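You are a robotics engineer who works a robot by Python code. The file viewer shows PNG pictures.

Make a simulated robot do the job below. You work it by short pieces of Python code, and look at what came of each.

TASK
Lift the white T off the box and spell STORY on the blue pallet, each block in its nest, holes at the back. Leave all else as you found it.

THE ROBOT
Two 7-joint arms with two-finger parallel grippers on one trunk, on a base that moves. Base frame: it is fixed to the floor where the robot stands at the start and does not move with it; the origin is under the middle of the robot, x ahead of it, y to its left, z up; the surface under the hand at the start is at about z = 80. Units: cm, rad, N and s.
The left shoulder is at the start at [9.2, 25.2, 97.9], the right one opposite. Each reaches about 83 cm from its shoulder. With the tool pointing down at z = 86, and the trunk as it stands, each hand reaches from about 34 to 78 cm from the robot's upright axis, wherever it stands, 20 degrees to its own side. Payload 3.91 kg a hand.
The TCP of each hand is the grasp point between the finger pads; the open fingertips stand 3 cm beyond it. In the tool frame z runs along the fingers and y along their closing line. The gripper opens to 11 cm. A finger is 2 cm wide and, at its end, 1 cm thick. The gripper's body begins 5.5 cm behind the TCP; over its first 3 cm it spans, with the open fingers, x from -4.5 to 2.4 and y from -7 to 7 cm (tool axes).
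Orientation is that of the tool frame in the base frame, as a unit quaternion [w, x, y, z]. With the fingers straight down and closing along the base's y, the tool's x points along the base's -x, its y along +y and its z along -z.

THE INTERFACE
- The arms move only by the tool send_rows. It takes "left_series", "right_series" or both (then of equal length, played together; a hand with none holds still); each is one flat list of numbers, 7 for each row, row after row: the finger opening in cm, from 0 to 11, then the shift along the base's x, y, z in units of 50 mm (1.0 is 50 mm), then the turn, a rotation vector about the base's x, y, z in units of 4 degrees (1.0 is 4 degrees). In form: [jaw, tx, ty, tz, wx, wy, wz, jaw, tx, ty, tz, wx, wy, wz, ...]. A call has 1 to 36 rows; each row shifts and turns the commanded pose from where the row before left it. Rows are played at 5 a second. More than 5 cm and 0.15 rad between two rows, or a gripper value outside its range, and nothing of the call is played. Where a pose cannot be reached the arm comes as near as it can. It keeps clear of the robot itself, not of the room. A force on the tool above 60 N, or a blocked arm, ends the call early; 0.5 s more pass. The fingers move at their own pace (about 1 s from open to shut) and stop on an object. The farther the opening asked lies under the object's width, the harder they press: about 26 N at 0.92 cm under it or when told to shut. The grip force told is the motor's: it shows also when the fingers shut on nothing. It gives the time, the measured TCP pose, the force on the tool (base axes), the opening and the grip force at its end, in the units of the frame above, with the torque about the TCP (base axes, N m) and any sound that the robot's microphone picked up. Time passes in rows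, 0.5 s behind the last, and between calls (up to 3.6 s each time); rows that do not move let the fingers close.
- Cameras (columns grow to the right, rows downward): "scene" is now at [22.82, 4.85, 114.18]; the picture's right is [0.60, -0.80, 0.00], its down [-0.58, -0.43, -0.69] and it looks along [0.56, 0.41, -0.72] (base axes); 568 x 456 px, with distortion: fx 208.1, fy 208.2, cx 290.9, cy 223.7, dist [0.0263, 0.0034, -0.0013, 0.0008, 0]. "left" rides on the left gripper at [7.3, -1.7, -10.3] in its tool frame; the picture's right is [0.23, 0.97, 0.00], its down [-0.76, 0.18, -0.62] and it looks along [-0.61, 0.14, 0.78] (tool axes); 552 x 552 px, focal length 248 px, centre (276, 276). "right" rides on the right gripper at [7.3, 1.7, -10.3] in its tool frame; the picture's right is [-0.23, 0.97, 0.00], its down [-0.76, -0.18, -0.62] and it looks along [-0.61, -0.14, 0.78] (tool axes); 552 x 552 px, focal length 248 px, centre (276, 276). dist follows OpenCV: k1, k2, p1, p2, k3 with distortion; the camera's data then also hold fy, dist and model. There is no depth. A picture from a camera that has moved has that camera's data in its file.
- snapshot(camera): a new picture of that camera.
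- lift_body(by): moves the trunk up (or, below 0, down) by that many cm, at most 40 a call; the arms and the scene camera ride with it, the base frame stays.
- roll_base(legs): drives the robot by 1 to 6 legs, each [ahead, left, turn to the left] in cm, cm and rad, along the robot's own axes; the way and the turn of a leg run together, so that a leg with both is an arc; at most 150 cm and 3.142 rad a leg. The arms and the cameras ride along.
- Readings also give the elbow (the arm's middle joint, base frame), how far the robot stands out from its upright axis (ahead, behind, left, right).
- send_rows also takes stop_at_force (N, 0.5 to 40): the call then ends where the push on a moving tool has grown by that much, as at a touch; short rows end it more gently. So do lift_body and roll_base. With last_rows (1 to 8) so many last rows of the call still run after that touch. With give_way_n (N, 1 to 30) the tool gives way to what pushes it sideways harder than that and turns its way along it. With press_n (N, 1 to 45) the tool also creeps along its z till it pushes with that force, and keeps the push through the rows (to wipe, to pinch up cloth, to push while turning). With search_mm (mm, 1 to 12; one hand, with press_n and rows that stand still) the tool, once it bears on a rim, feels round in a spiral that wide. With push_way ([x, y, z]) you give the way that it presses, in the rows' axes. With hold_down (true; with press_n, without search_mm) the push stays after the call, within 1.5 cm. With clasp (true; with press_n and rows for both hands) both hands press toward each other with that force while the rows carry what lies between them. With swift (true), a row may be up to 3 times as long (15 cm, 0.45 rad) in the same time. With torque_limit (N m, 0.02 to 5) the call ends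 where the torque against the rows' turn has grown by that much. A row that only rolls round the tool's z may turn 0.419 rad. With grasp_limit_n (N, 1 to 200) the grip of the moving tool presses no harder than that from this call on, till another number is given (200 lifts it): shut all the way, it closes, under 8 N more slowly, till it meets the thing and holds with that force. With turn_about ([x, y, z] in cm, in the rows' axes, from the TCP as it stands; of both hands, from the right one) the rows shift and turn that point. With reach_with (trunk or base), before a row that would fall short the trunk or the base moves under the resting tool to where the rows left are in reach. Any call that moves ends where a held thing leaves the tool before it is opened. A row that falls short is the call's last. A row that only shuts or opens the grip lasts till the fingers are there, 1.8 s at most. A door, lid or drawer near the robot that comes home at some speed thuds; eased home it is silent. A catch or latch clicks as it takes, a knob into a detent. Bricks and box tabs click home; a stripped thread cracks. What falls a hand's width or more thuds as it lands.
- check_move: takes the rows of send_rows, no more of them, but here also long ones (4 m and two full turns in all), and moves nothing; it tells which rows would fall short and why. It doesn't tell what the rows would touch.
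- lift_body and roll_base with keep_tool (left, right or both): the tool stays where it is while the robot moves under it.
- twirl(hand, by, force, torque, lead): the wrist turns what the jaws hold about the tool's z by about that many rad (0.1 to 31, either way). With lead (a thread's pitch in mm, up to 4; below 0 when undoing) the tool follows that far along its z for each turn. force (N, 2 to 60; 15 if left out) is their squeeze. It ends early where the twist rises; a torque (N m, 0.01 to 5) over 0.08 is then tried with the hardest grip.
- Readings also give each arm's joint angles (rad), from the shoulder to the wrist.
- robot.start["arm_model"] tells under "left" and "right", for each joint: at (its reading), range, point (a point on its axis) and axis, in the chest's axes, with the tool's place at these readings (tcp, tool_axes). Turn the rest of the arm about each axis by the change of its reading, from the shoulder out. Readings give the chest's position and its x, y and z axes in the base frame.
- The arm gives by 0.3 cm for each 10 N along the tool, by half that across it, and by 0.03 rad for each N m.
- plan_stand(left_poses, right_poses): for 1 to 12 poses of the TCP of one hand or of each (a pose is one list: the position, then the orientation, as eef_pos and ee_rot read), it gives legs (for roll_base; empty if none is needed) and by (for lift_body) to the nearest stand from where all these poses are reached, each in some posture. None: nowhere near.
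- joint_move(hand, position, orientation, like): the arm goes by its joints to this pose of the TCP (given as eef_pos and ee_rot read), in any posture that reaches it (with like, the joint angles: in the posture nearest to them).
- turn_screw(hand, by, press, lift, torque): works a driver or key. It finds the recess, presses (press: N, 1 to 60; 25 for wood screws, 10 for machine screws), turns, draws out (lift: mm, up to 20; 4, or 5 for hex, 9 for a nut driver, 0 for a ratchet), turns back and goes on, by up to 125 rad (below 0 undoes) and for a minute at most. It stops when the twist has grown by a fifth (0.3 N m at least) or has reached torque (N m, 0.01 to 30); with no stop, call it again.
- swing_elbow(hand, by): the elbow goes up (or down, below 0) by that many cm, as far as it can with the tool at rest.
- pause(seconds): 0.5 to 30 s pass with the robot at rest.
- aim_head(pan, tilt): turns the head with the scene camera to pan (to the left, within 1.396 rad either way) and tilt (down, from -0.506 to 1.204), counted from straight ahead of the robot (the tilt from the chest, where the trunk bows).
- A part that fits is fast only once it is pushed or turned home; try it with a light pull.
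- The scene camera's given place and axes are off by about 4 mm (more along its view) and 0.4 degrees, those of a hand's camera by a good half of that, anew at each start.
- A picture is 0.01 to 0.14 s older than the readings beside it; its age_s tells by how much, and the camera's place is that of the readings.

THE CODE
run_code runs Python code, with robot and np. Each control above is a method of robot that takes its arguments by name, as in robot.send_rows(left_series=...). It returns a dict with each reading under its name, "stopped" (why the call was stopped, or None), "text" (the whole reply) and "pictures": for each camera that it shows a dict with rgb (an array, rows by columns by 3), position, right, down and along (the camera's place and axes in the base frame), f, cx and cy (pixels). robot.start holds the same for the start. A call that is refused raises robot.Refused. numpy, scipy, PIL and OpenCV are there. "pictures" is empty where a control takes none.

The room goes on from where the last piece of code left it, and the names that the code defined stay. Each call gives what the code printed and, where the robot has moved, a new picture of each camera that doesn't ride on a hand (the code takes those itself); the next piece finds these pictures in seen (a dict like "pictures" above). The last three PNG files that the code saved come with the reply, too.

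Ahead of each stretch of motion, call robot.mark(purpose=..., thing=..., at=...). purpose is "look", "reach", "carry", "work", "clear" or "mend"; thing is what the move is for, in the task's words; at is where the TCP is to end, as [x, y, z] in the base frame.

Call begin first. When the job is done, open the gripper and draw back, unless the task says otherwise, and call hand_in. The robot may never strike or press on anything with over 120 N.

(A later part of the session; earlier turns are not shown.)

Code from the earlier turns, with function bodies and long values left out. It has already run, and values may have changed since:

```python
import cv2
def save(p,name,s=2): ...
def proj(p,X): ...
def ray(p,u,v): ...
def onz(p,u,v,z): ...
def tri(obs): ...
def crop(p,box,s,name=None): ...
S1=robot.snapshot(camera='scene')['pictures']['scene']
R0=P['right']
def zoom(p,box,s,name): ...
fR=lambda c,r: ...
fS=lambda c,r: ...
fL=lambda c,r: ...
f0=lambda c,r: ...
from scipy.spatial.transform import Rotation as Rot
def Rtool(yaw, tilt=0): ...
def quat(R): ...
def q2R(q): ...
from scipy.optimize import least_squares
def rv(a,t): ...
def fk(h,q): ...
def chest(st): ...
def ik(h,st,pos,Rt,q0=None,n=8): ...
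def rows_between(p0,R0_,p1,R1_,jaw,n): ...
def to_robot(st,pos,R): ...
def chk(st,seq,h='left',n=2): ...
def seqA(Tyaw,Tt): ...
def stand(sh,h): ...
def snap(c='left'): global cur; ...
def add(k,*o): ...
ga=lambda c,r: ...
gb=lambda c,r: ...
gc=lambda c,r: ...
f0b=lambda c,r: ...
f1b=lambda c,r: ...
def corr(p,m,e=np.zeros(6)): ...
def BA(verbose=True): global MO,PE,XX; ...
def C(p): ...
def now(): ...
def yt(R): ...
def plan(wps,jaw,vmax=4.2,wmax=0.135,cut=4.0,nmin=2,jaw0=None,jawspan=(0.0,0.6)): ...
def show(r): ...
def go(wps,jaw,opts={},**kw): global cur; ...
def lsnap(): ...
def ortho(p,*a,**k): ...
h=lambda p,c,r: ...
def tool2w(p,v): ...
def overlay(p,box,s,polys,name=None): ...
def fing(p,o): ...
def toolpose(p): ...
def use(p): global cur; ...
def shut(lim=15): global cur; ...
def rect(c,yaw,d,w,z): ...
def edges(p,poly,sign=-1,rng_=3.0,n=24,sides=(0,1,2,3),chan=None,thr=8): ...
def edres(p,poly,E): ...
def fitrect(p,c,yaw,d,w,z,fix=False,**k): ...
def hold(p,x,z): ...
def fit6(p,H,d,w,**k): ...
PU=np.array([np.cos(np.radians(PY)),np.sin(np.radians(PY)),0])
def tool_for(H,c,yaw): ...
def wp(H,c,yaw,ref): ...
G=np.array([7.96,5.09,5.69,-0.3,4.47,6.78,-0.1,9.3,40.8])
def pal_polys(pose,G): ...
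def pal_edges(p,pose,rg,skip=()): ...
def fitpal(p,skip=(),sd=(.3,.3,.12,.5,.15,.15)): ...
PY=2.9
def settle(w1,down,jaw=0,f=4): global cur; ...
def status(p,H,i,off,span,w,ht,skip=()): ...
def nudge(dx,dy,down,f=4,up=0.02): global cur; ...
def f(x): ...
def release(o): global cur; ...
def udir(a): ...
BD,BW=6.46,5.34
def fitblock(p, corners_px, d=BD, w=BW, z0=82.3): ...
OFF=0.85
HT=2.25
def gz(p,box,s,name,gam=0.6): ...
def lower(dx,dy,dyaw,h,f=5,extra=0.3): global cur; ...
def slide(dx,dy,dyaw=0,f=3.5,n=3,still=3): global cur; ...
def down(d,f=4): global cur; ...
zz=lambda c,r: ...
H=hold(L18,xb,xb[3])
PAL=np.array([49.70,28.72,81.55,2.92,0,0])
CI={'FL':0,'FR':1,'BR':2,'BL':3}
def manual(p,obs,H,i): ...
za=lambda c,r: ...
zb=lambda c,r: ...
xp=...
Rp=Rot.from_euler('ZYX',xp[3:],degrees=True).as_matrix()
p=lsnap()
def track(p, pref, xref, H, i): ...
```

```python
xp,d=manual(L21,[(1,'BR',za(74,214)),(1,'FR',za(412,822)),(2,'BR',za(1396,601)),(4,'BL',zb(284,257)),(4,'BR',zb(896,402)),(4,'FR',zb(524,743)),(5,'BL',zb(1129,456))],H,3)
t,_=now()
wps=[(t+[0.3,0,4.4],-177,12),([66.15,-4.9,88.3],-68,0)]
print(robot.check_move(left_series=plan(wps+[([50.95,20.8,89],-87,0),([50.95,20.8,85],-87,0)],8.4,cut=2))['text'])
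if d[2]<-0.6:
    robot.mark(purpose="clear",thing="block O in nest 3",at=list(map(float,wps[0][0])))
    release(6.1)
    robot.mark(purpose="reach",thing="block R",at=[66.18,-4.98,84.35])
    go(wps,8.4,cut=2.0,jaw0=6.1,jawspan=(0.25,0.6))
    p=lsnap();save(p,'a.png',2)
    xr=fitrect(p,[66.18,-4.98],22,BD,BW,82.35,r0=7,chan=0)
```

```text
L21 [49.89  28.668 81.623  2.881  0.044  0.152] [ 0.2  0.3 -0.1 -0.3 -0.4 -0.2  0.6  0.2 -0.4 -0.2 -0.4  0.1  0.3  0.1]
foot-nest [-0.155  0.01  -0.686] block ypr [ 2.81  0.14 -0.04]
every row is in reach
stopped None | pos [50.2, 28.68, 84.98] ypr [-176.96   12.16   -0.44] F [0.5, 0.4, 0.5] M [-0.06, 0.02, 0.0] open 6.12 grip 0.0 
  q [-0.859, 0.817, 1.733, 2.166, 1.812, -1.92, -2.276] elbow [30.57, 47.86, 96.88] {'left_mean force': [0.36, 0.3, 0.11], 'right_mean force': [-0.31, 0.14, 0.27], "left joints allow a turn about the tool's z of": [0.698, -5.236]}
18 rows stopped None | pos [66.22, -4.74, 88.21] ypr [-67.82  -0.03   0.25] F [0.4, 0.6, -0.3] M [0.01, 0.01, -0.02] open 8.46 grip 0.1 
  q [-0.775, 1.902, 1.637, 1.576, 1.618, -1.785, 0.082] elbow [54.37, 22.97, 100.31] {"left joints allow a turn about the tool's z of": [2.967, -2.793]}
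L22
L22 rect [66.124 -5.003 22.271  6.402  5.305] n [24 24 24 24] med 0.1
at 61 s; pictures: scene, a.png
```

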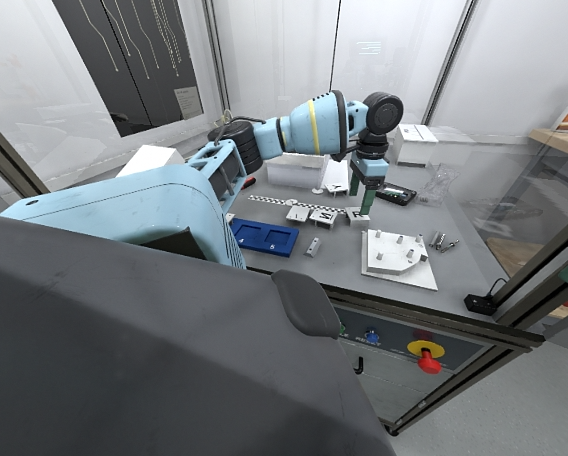

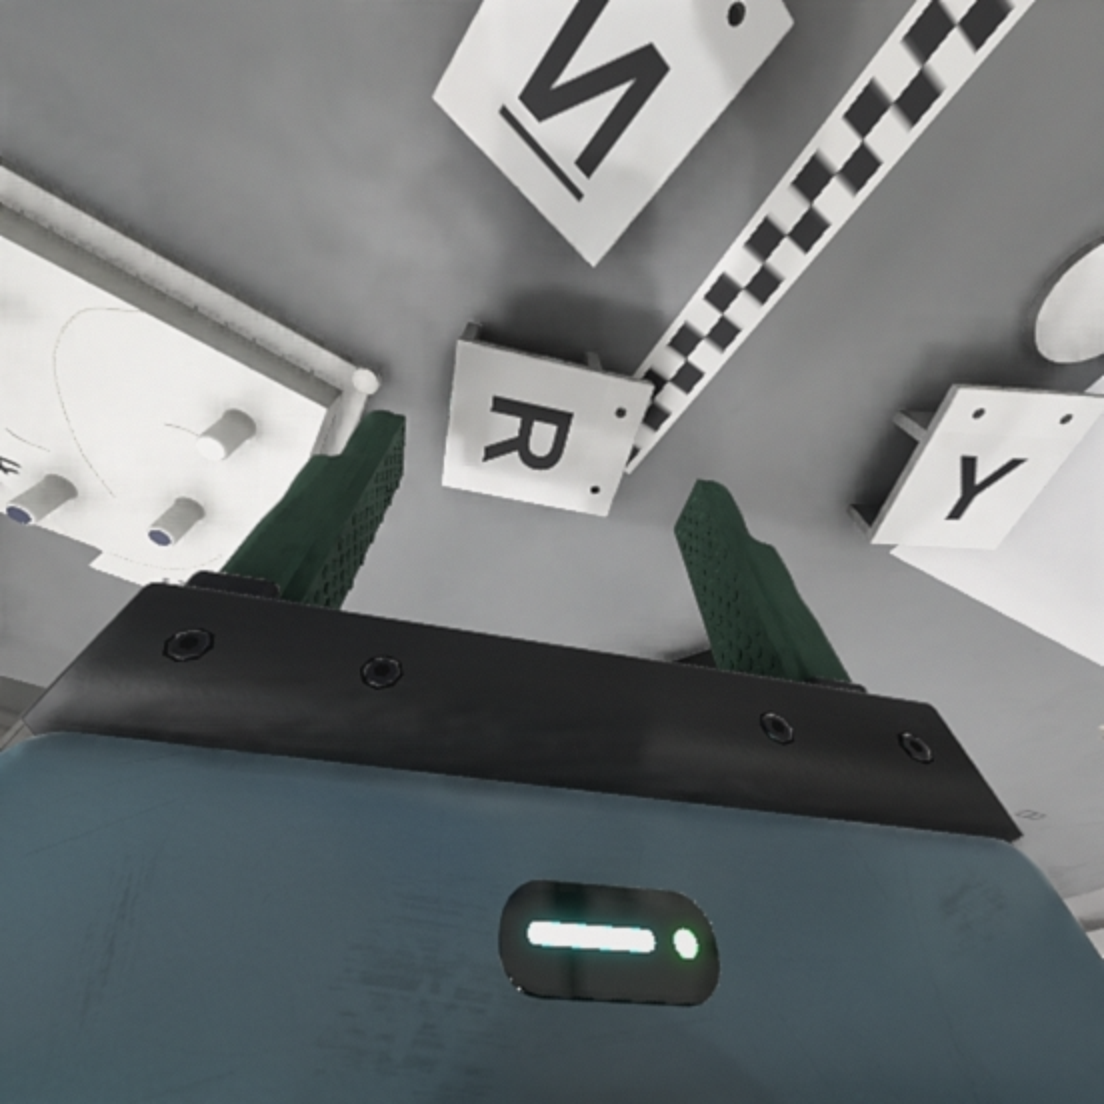

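```python
ball,_=tri([(C(L22),366/2,381/2),(C(S1),*fS(918,418)[1:]),(C(R0),*fR(106,910)[1:])]);up,_=tri([(C(L22),329/2,407/2),(C(S1),*fS(958,399)[1:])])
xr=fitrect(L22,xr[:2],xr[2],BD,BW,82.25,r0=3,chan=0)
loc=[(rv([0,0,1],-np.radians(xr[2]))@(X-np.r_[xr[:2],0])).round(2) for X in (ball,up)];print(ball,up,loc)
xy=fitblock(L22,[(871/2,543/2),(996/2,549/2),(1110/2,397/2),(953/2,389/2)])
use(L22)
g=np.r_[xr[:2],84.3];print(g)
if max(l[0] for l in loc)<-6.0:
    if go([(g,xr[2]-90,0)],7.8,vmax=2.0): shut(20)
    p=lsnap();save(p,'a.png',2);zoom(p,(190,160,360,320),7,'b.png')
```

```text
L22 rect [66.15  -5.043 22.266  6.441  5.338] n [24 24 24 24] med 0.1
[60.24223226 -7.30561897 80.91199477] [59.70949953 -8.2492728  82.30486187] [array([-6.32,  0.15, 80.91]), array([-7.18, -0.53, 82.3 ])]
L22 block [ 80.362   3.1   121.802  82.228] [20 23 24 24] 0.1
tool by picture [66.26 -4.67 88.09] [-67.79  -0.15   0.38]
[66.15005437 -5.04340986 84.3       ]
4 rows stopped None | pos [66.06, -5.28, 84.53] ypr [-67.98  -0.1   -0.06] F [-0.4, -0.4, 0.1] M [-0.02, -0.01, 0.0] open 7.76 grip 0.0 
  q [-0.824, 1.895, 1.59, 1.595, 1.611, -1.689, 0.091] elbow [54.46, 23.02, 99.86] {"left joints allow a turn about the tool's z of": [2.967, -2.793]}
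stopped None | pos [66.04, -5.24, 84.53] ypr [-67.98  -0.1   -0.06] F [0.2, -1.0, 0.0] M [0.02, 0.03, 0.0] open 6.32 grip 17.5 
  q [-0.822, 1.894, 1.588, 1.597, 1.611, -1.691, 0.091] elbow [54.46, 23.02, 99.86] {'left_mean force': [0.08, -0.16, 0.09], 'right_mean force': [0.1, 0.04, 0.04], "left joints allow a turn about the tool's z of": [2.967, -2.793]}
L23
at 63 s; pictures: scene, a.png, b.png
```

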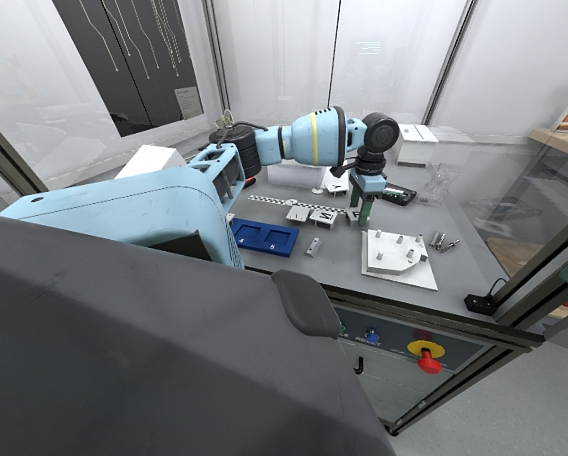

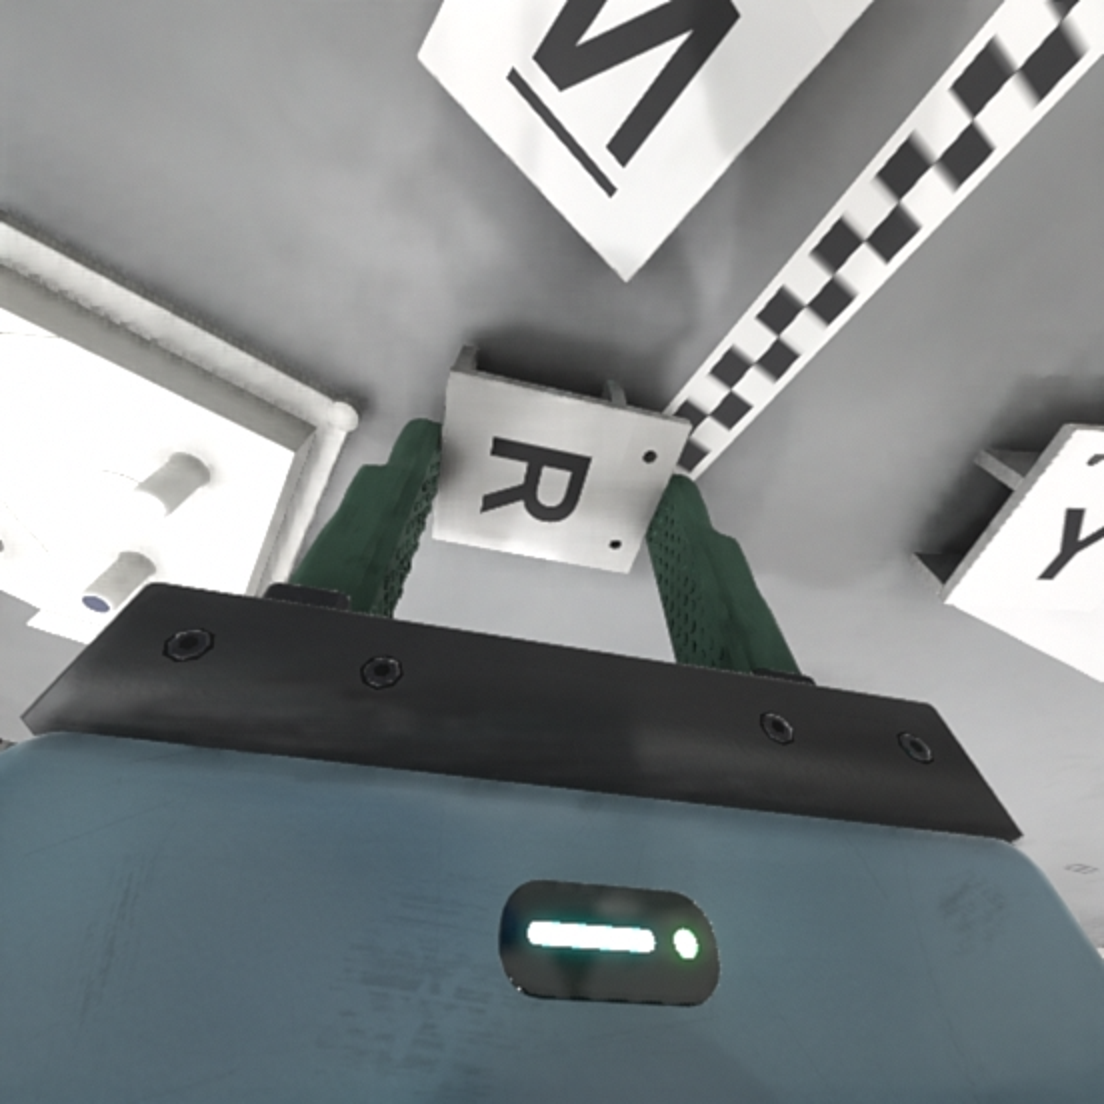

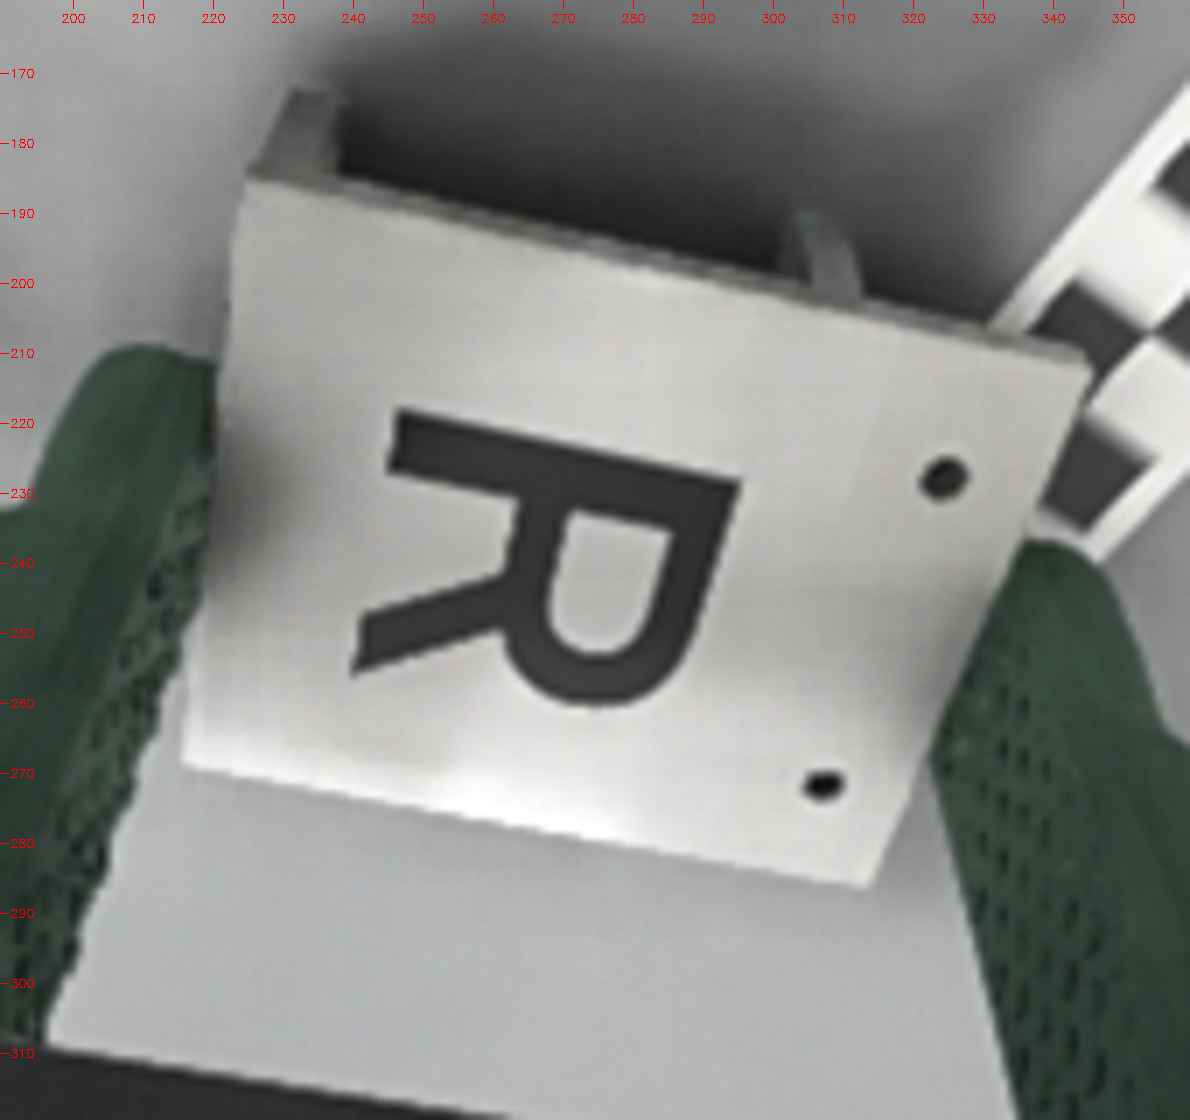

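```python
zz=lambda c,r:(190+c/7,160+r/7)
xb=fitblock(L23,[zz(244,178),zz(181,763),zz(871,889),zz(1094,372)])
H=hold(L23,xb,xb[3]);print(H[0]);fit6(L23,H,BD,BW,chan=0)
print([(rv([0,0,1],-np.radians(xb[2]))@(onz(C(L23),*zz(c_,r_),xb[3]-HT)-np.r_[xb[:2],0])).round(2) for c_,r_ in [(290,87),(838,212)]])
n4=pal_polys(PAL,G)[3].mean(0)
w=wp(H,n4+OFF*PU+[0,0,HT+0.7],PY,-87);print(w)
robot.mark(purpose="carry",thing="block R to nest 4 of the blue pallet",at=list(map(float,w[0]-[0,0,1.45])))
use(L23);t,_=now()
go([(t+[0,0,4.4],-68,0),(np.r_[w[0][:2],89.4],*w[1:]),w],0,cut=2.2)
p=lsnap();save(p,'a.png',2)
fit6(p,H,BD,BW,chan=0)
xp,n,fp=status(p,H,4,OFF,4.75,5.34,HT,skip=(1,2))
overlay(p,(190,90,390,330),6,[fp]+pal_polys(xp,G)[2:5],'c.png');gz(p,(190,90,390,330),6,'b.png')
```

```text
L23 block [66.113 -5.172 22.365 82.209] [24 24 24 24] 0.15
[0.02112339 0.02349913 2.17883772]
6dof shift [-0.     0.007 -0.001] rot deg [-0.23  0.49 -0.16] [24 24 23 24]
[array([-3.2 ,  2.64, 79.96]), array([ 1.43,  2.68, 79.96])]
(array([50.93752987, 20.74993388, 86.67884268]), np.float64(-87.27024954386148), np.float64(-0.07598990055979657), np.float64(-0.09190870298344139))
tool by picture [66.1  -5.2  84.39] [-67.81  -0.08  -0.09]
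11 rows stopped None | pos [50.84, 20.55, 86.54] ypr [-87.41  -0.33  -0.15] F [-0.4, -0.2, -0.4] M [-0.03, 0.03, 0.0] open 6.32 grip 17.5 
  q [-0.789, 0.977, 1.775, 2.346, 1.745, -1.861, -0.401] elbow [35.67, 45.7, 96.19] {"left joints allow a turn about the tool's z of": [2.618, -3.316]}
L24
6dof shift [-0.017  0.007  0.015] rot deg [-0.4   0.16 -0.04] [24 24 23 24]
L24 pallet [49.665 28.544 81.543  2.846 -0.007  0.004] {4: 24, 5: 39} med 0.1
nest [50.062 20.554 81.543] foot-nest [-0.011  0.116  0.63 ] block ypr [2.88 0.13 0.11]
at 66 s; pictures: scene, a.png, c.png, b.png
```

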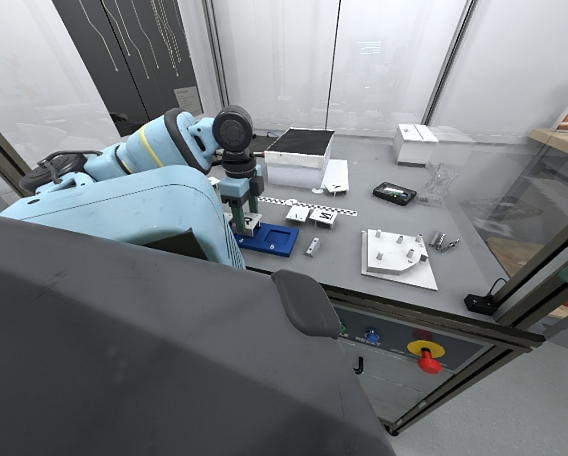

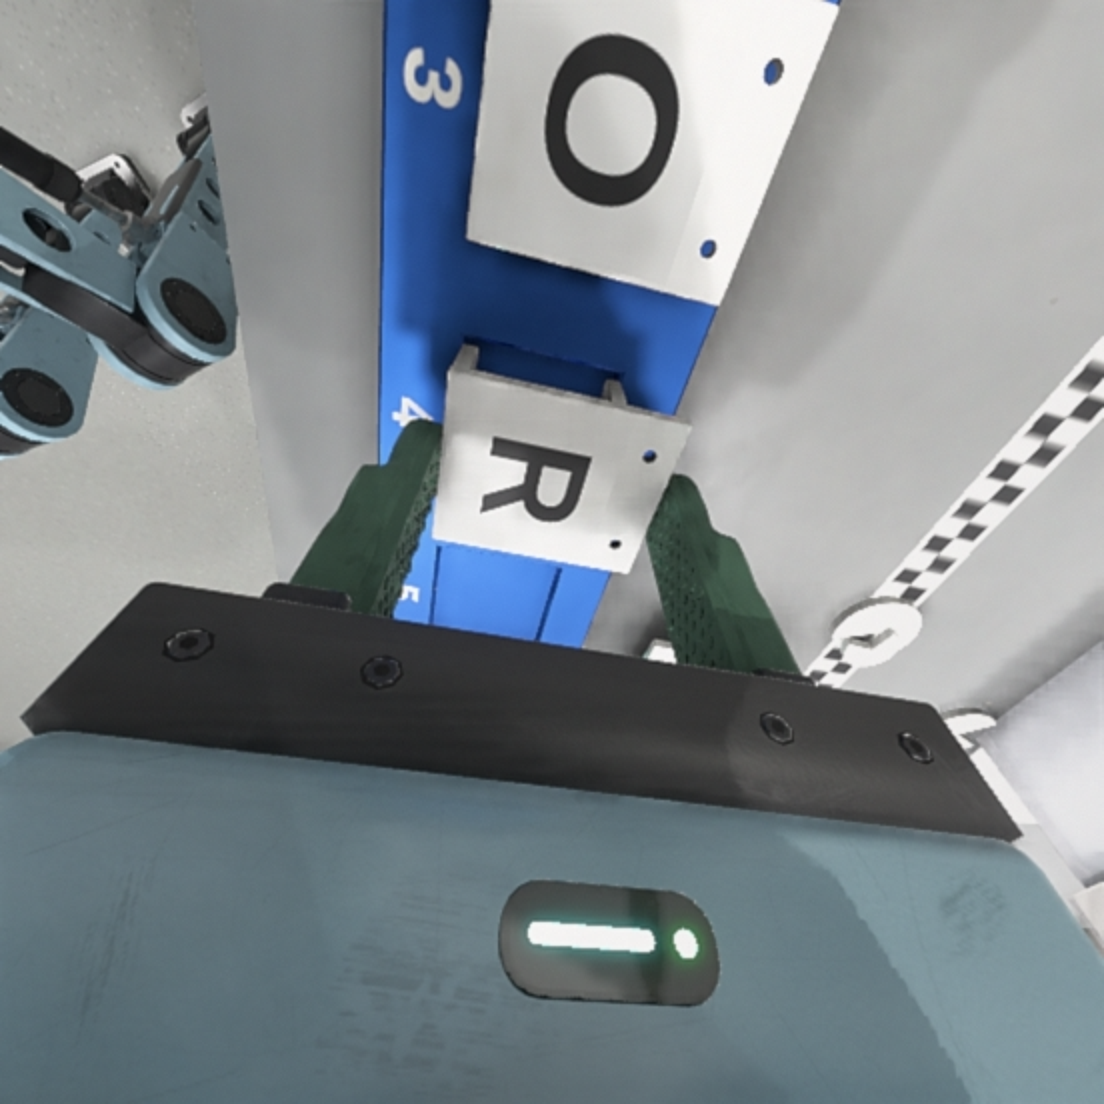

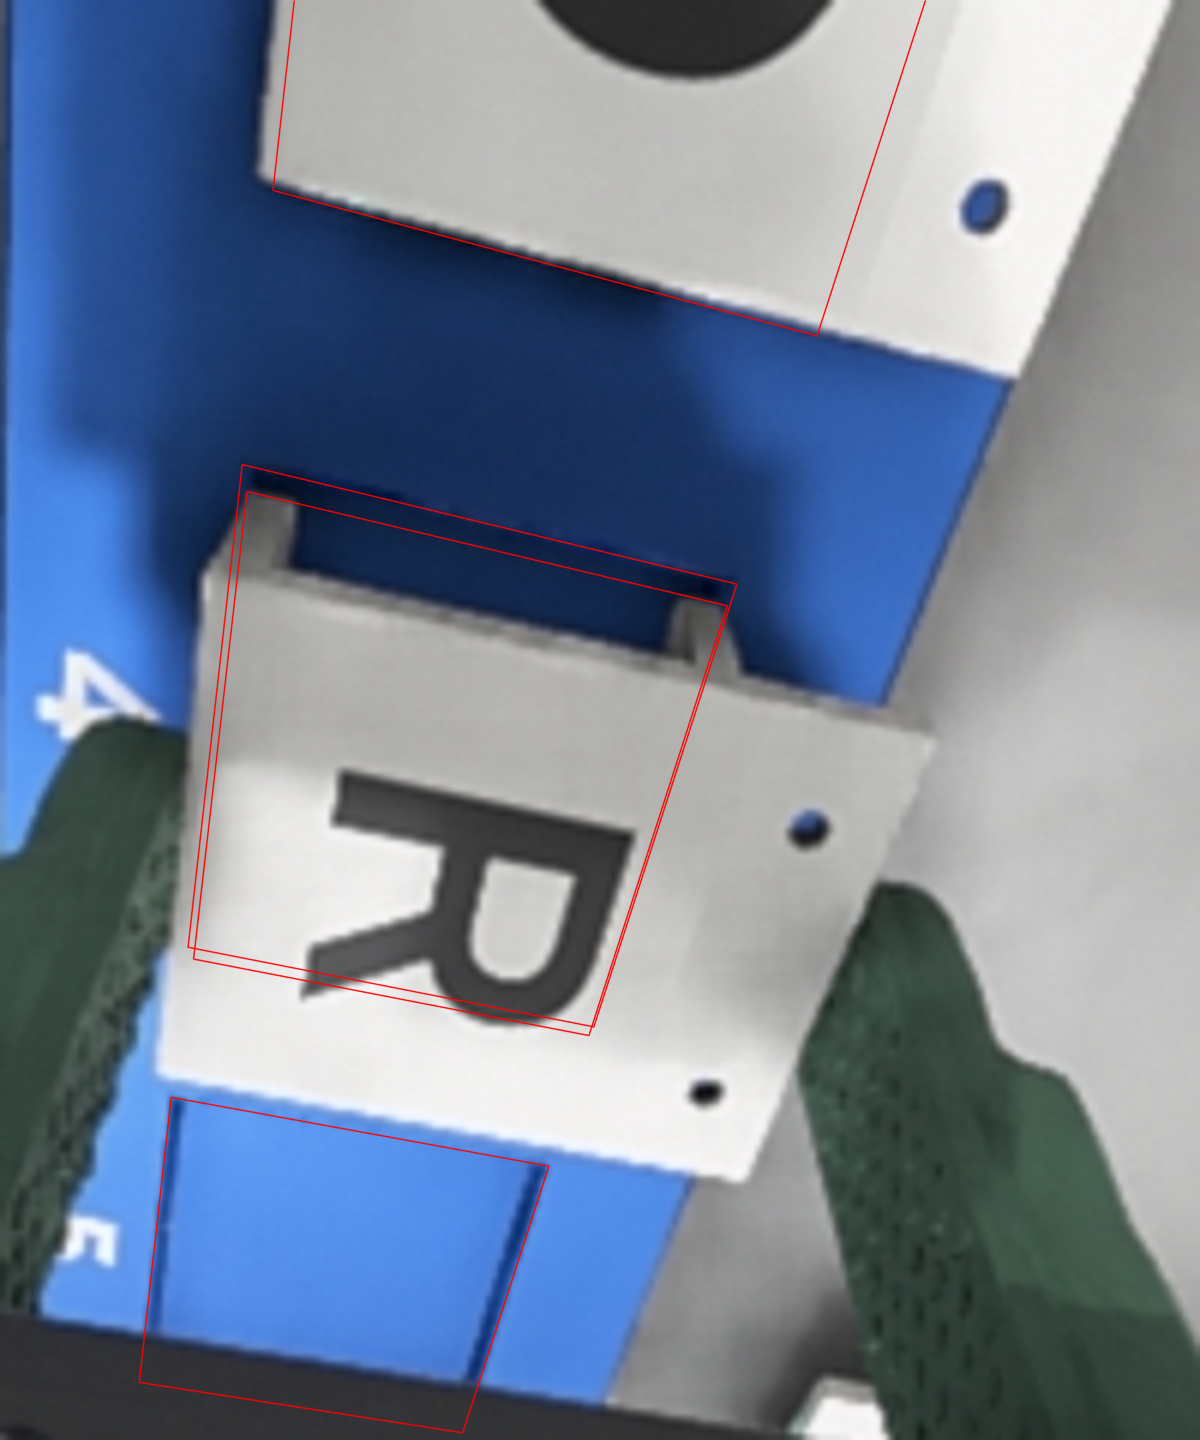

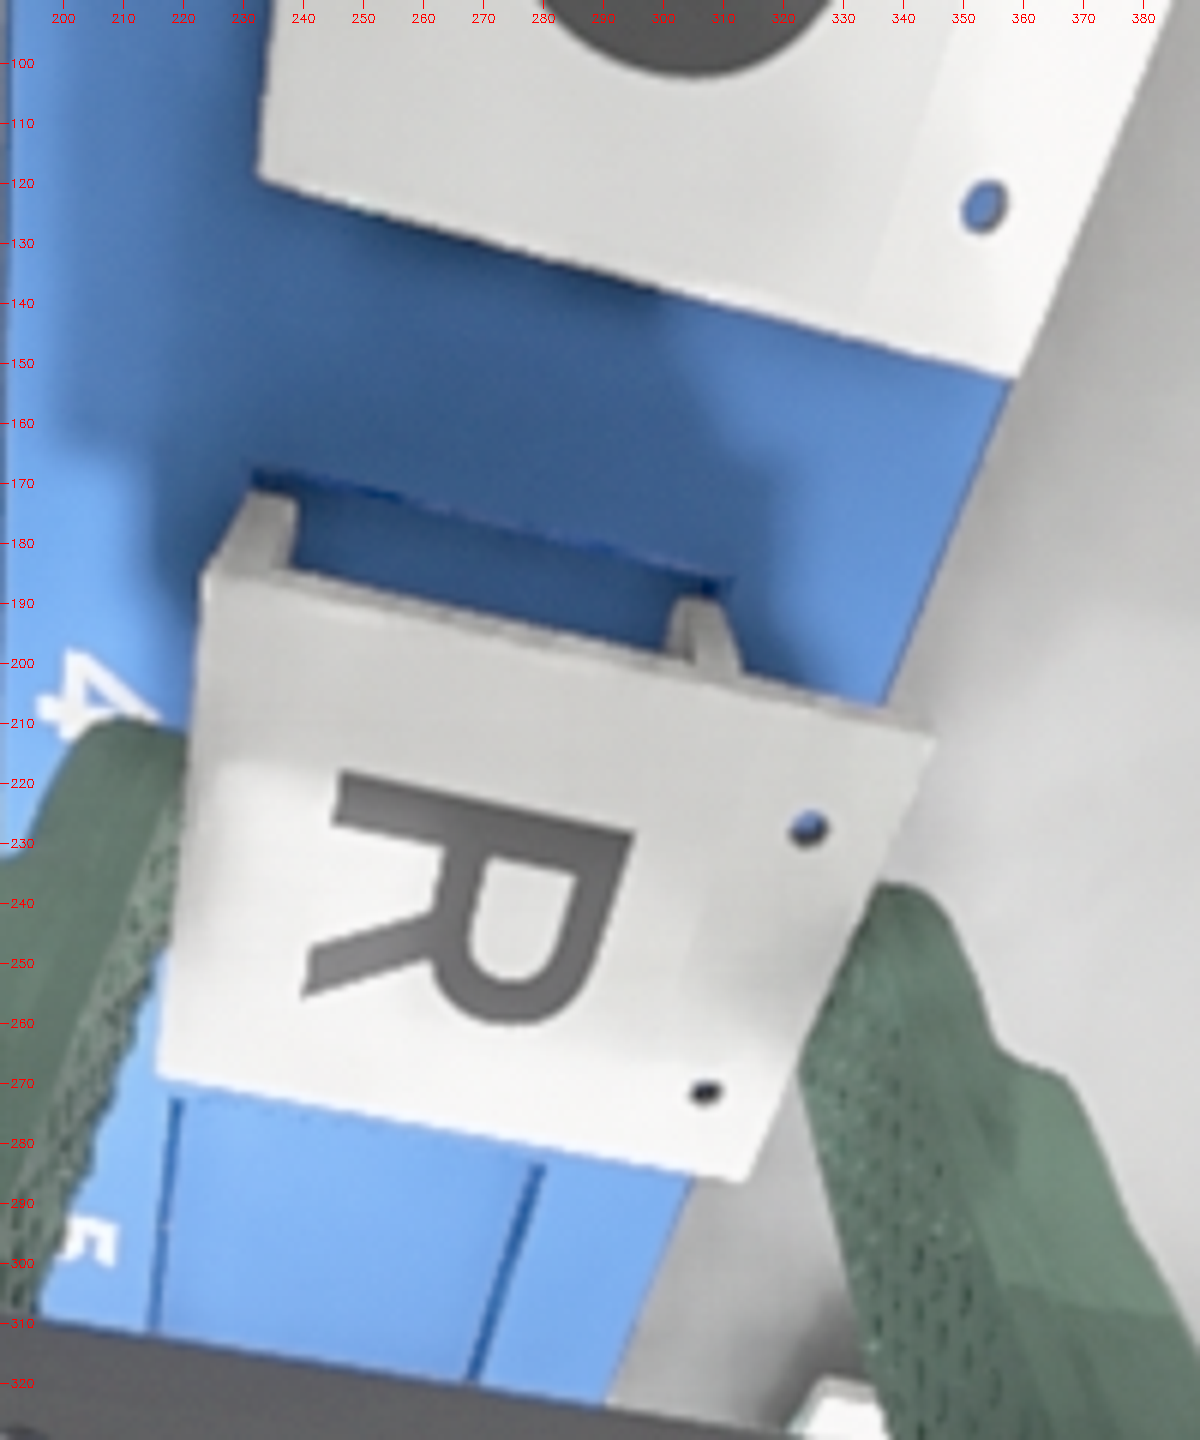

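```python
lower(0.09,-0.08,0.0,0.63,f=4)
p=lsnap()
fit6(p,H,BD,BW,chan=0)
xp,n,fp=status(p,H,4,OFF,4.75,5.34,HT,skip=(1,2))
gz(p,(170,60,410,330),5,'b.png')
```

```text
stopped stopped in row 5 (left hand): the force on the tool changed by as much as was asked; the commanded pose now lies on the row's line, as far along as the tool got | pos [50.97, 20.44, 86.01] ypr [-87.32  -0.17  -0.16] F [0.0, 0.2, -0.5] M [-0.01, -0.02, 0.02] open 6.32 grip 17.6 
  q [-0.787, 0.976, 1.751, 2.347, 1.726, -1.841, -0.403] elbow [35.22, 45.89, 96.36] {"left joints allow a turn about the tool's z of": [2.618, -3.316], 'stopped in row 5 (left hand)': "the force on the tool changed by as much as was asked; the commanded pose now lies on the row's line, as far along as the tool got"}
L25
6dof shift [-0.012  0.004  0.003] rot deg [-0.55  0.03  0.06] [24 24 24 24]
L25 pallet [49.71  28.59  81.492  3.049 -0.002  0.022] {4: 25, 5: 36} med 0.1
nest [50.136 20.601 81.489] foot-nest [ 0.108 -0.098 -0.009] block ypr [3.   0.02 0.07]
at 67 s; pictures: scene, b.png
```

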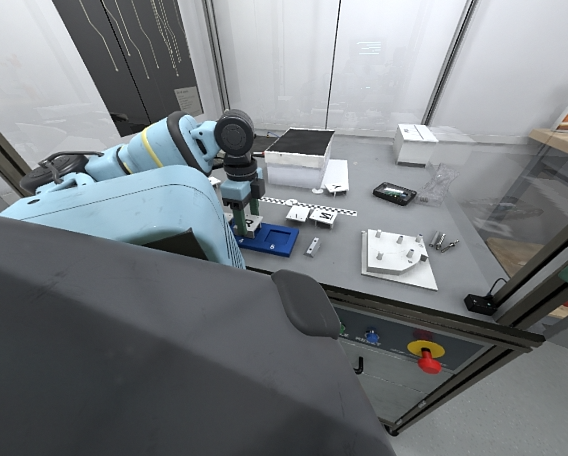

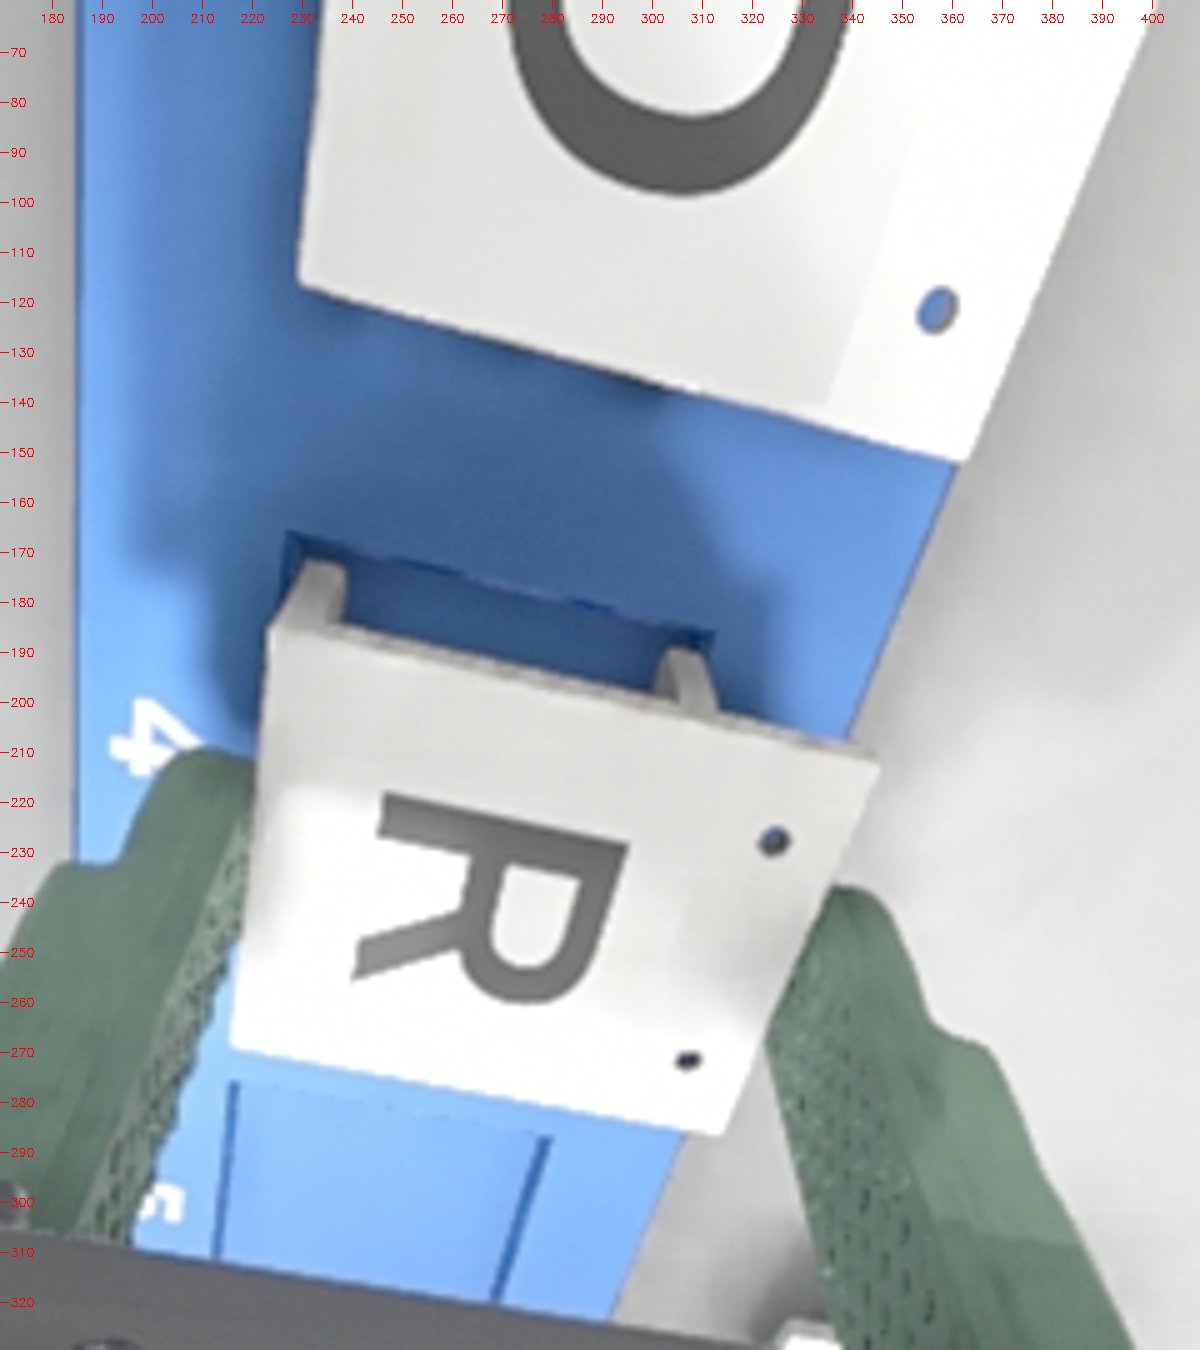

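```python
slide(-0.10,0.11,0,f=4,n=2,still=7)
p=lsnap()
fit6(p,H,BD,BW,chan=0)
xp,n,fp=status(p,H,4,OFF,4.75,5.34,HT,skip=(1,2))
gz(p,(170,60,410,330),5,'b.png')
```

```text
stopped None | pos [51.06, 20.62, 86.04] ypr [-87.49  -0.     0.  ] F [0.5, 0.7, 2.5] M [-0.02, -0.02, 0.0] open 6.32 grip 17.6 
  q [-0.785, 0.972, 1.749, 2.347, 1.724, -1.841, -0.408] elbow [35.47, 45.96, 96.23] {'left_mean force': [0.26, -0.46, 4.16], 'right_mean force': [0.22, 0.08, -0.02], "left joints allow a turn about the tool's z of": [2.618, -3.316]}
L26
6dof shift [-0.012  0.005  0.008] rot deg [-0.41  0.09 -0.02] [24 24 24 24]
L26 pallet [49.737 28.534 81.585  2.981 -0.002 -0.009] {4: 19, 5: 39} med 0.1
nest [50.153 20.545 81.587] foot-nest [ 0.158  0.067 -0.009] block ypr [ 2.87 -0.14 -0.05]
at 69 s; pictures: scene, b.png
```

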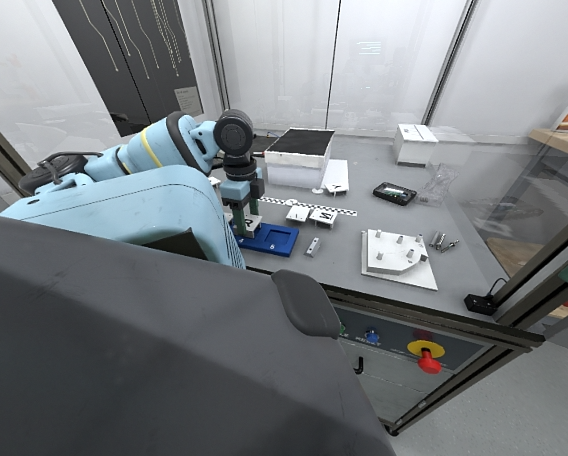

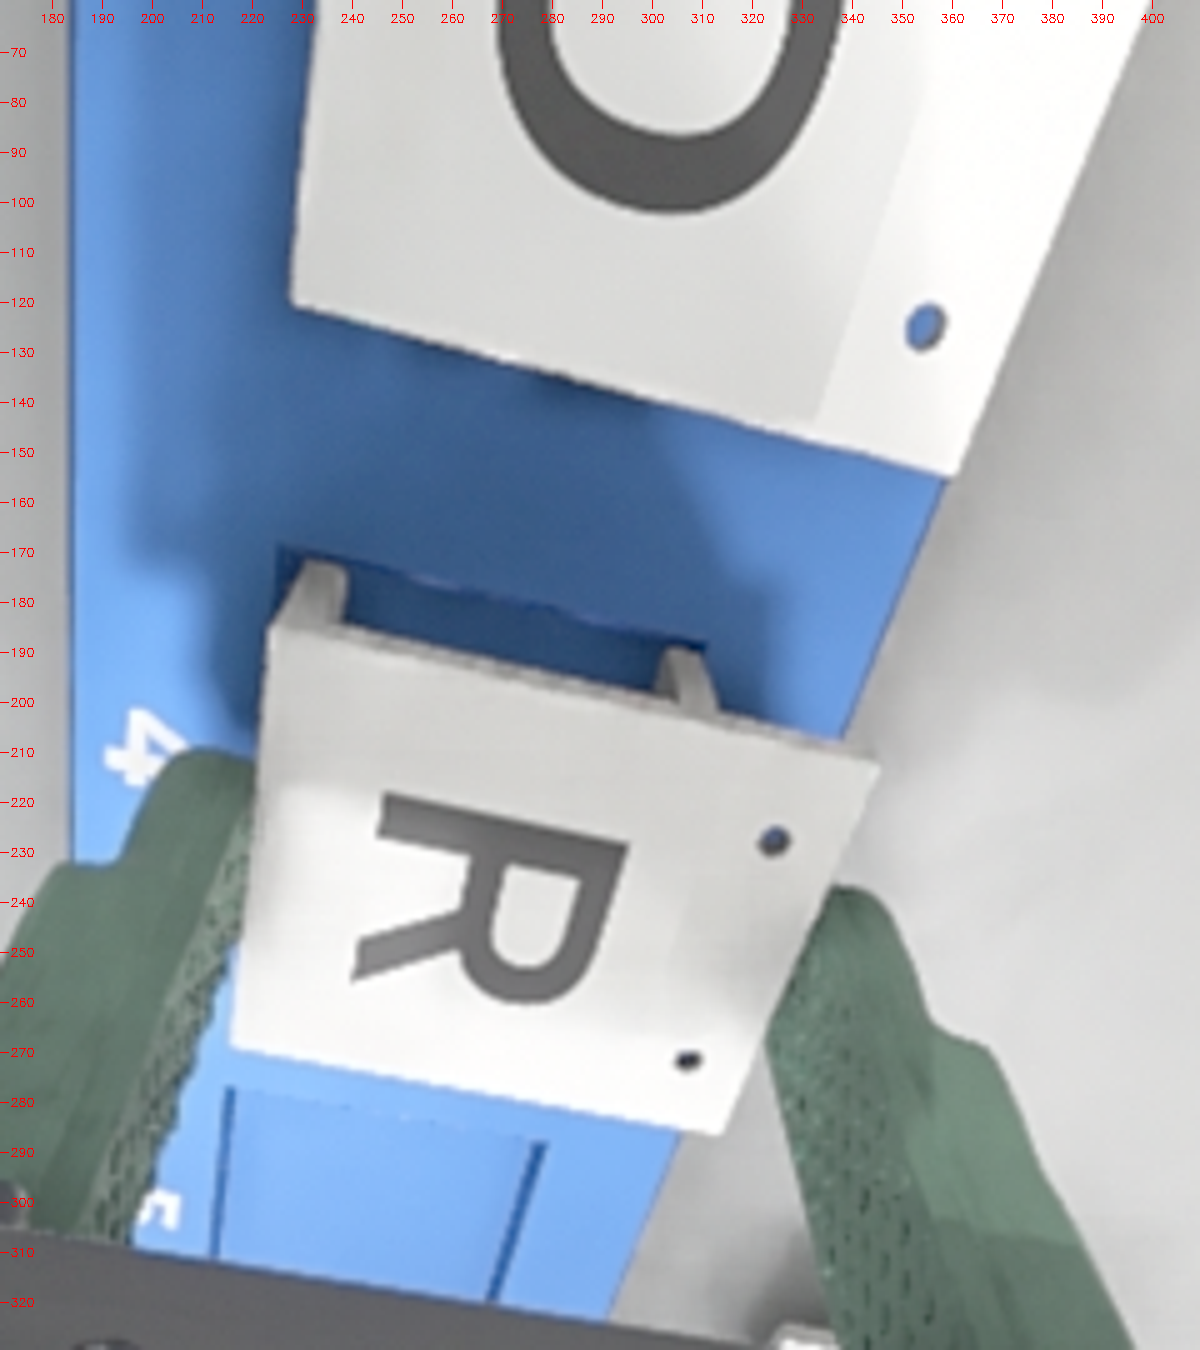

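```python
slide(-0.25,-0.04,0,f=3.5,n=3,still=6)
p=lsnap()
fit6(p,H,BD,BW,chan=0)
xp,n,fp=status(p,H,4,OFF,4.75,5.34,HT,skip=(1,2))
gz(p,(170,60,410,330),5,'b.png')
```

```text
stopped None | pos [50.74, 20.48, 85.71] ypr [-87.32  -0.25  -0.08] F [3.0, 1.6, -0.9] M [-0.01, -0.1, 0.04] open 6.32 grip 17.2 
  q [-0.785, 0.965, 1.742, 2.36, 1.719, -1.836, -0.401] elbow [35.39, 45.93, 96.44] {'left_mean force': [2.91, 0.11, 1.89], 'right_mean force': [-0.07, 0.16, -0.06], "left joints allow a turn about the tool's z of": [2.618, -3.316]}
L27
6dof shift [-0.006  0.005 -0.001] rot deg [-0.33  0.12 -0.01] [24 24 24 24]
L27 pallet [49.691 28.605 81.514  2.979  0.     0.026] {4: 17, 5: 35} med 0.11
nest [50.107 20.616 81.51 ] foot-nest [-0.065  0.088 -0.297] block ypr [ 2.99 -0.13  0.14]
at 71 s; pictures: scene, b.png
```

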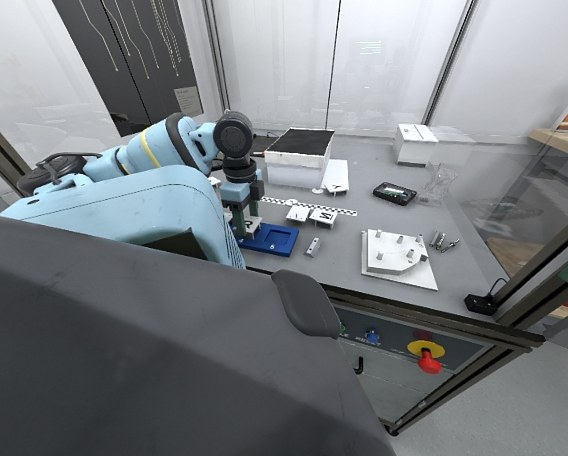

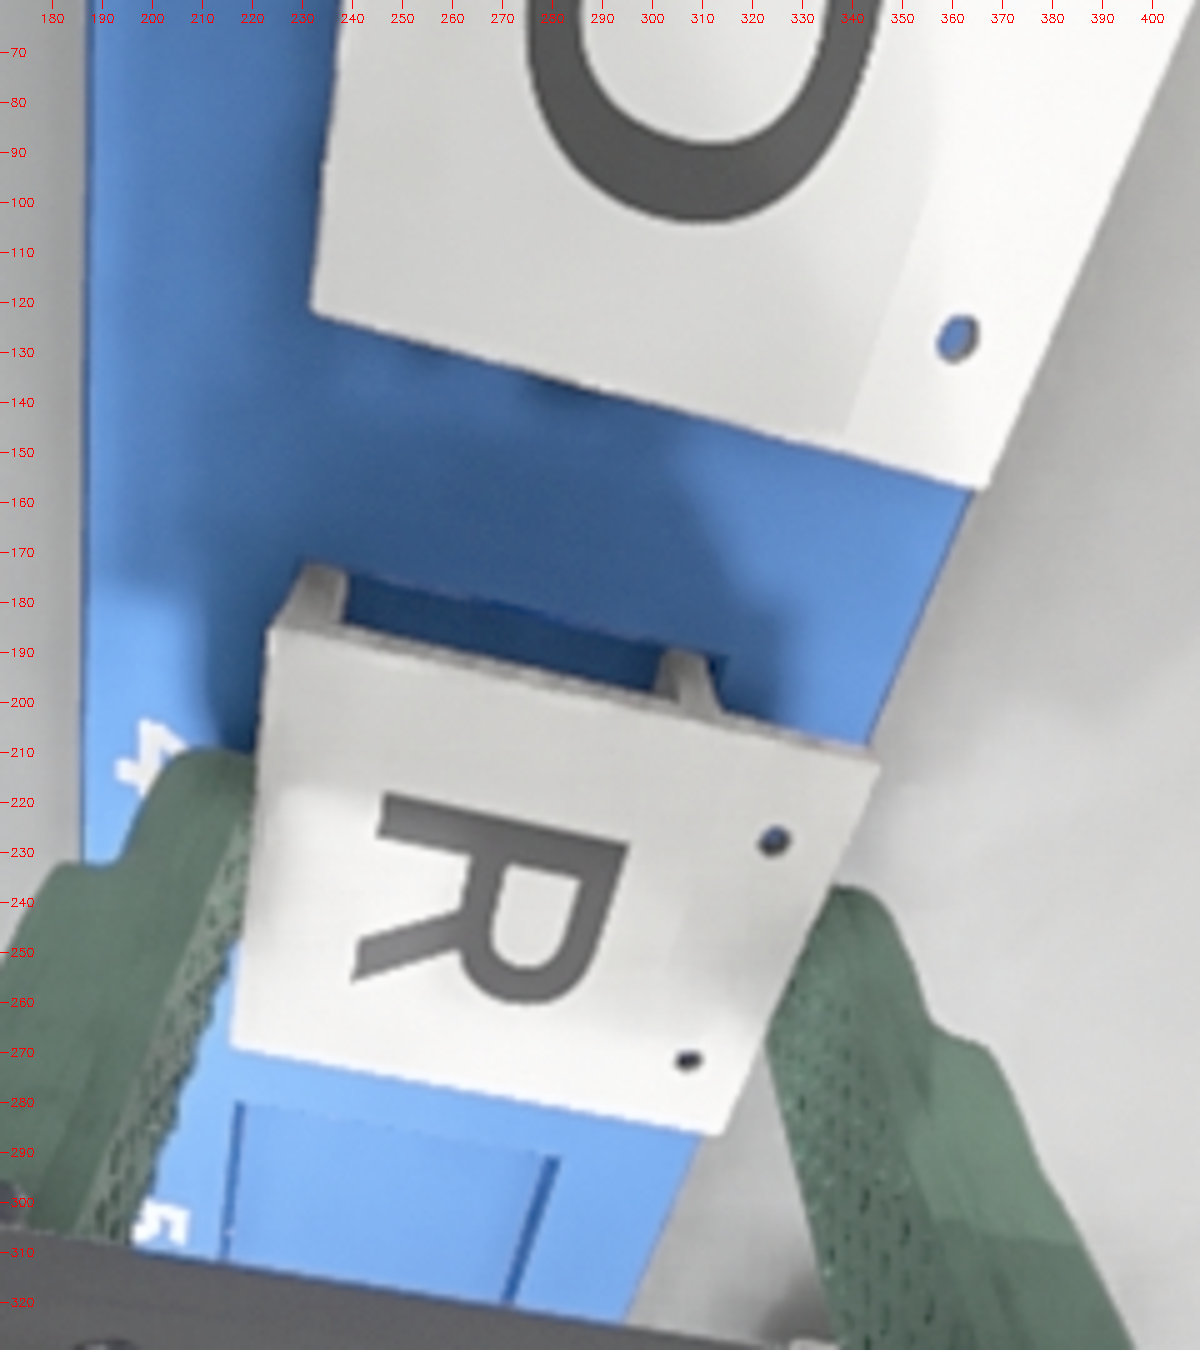

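```python
rows=[0,0.05/5,-0.03/5,-0.15/5,0,0,0]+[0,0,0,-0.22/5,0,0,0]*3
cur=robot.send_rows(left_series=rows,stop_at_force=6);show(cur)
p=lsnap()
fit6(p,H,BD,BW,chan=0)
xp,n,fp=status(p,H,4,OFF,4.75,5.34,HT,skip=(1,2))
gz(p,(170,0,450,330),4,'b.png')
```

```text
stopped stopped in row 4 (left hand): the force on the tool changed by as much as was asked; the commanded pose now lies on the row's line, as far along as the tool got | pos [50.78, 20.47, 85.38] ypr [-87.32  -0.25  -0.08] F [-0.1, 0.4, 0.8] M [0.03, -0.04, 0.02] open 6.32 grip 17.1 
  q [-0.784, 0.962, 1.724, 2.36, 1.709, -1.826, -0.407] elbow [34.95, 46.0, 96.41] {"left joints allow a turn about the tool's z of": [2.618, -3.316], 'stopped in row 4 (left hand)': "the force on the tool changed by as much as was asked; the commanded pose now lies on the row's line, as far along as the tool got"}
L28
6dof shift [-0.008  0.006  0.006] rot deg [-0.39  0.01  0.06] [24 24 24 24]
L28 pallet [49.671 28.645 81.555  2.943  0.002  0.009] {4: 17, 5: 35} med 0.11
nest [50.082 20.655 81.553] foot-nest [-0.072  0.089 -0.693] block ypr [ 2.92 -0.04  0.15]
at 73 s; pictures: scene, b.png
```

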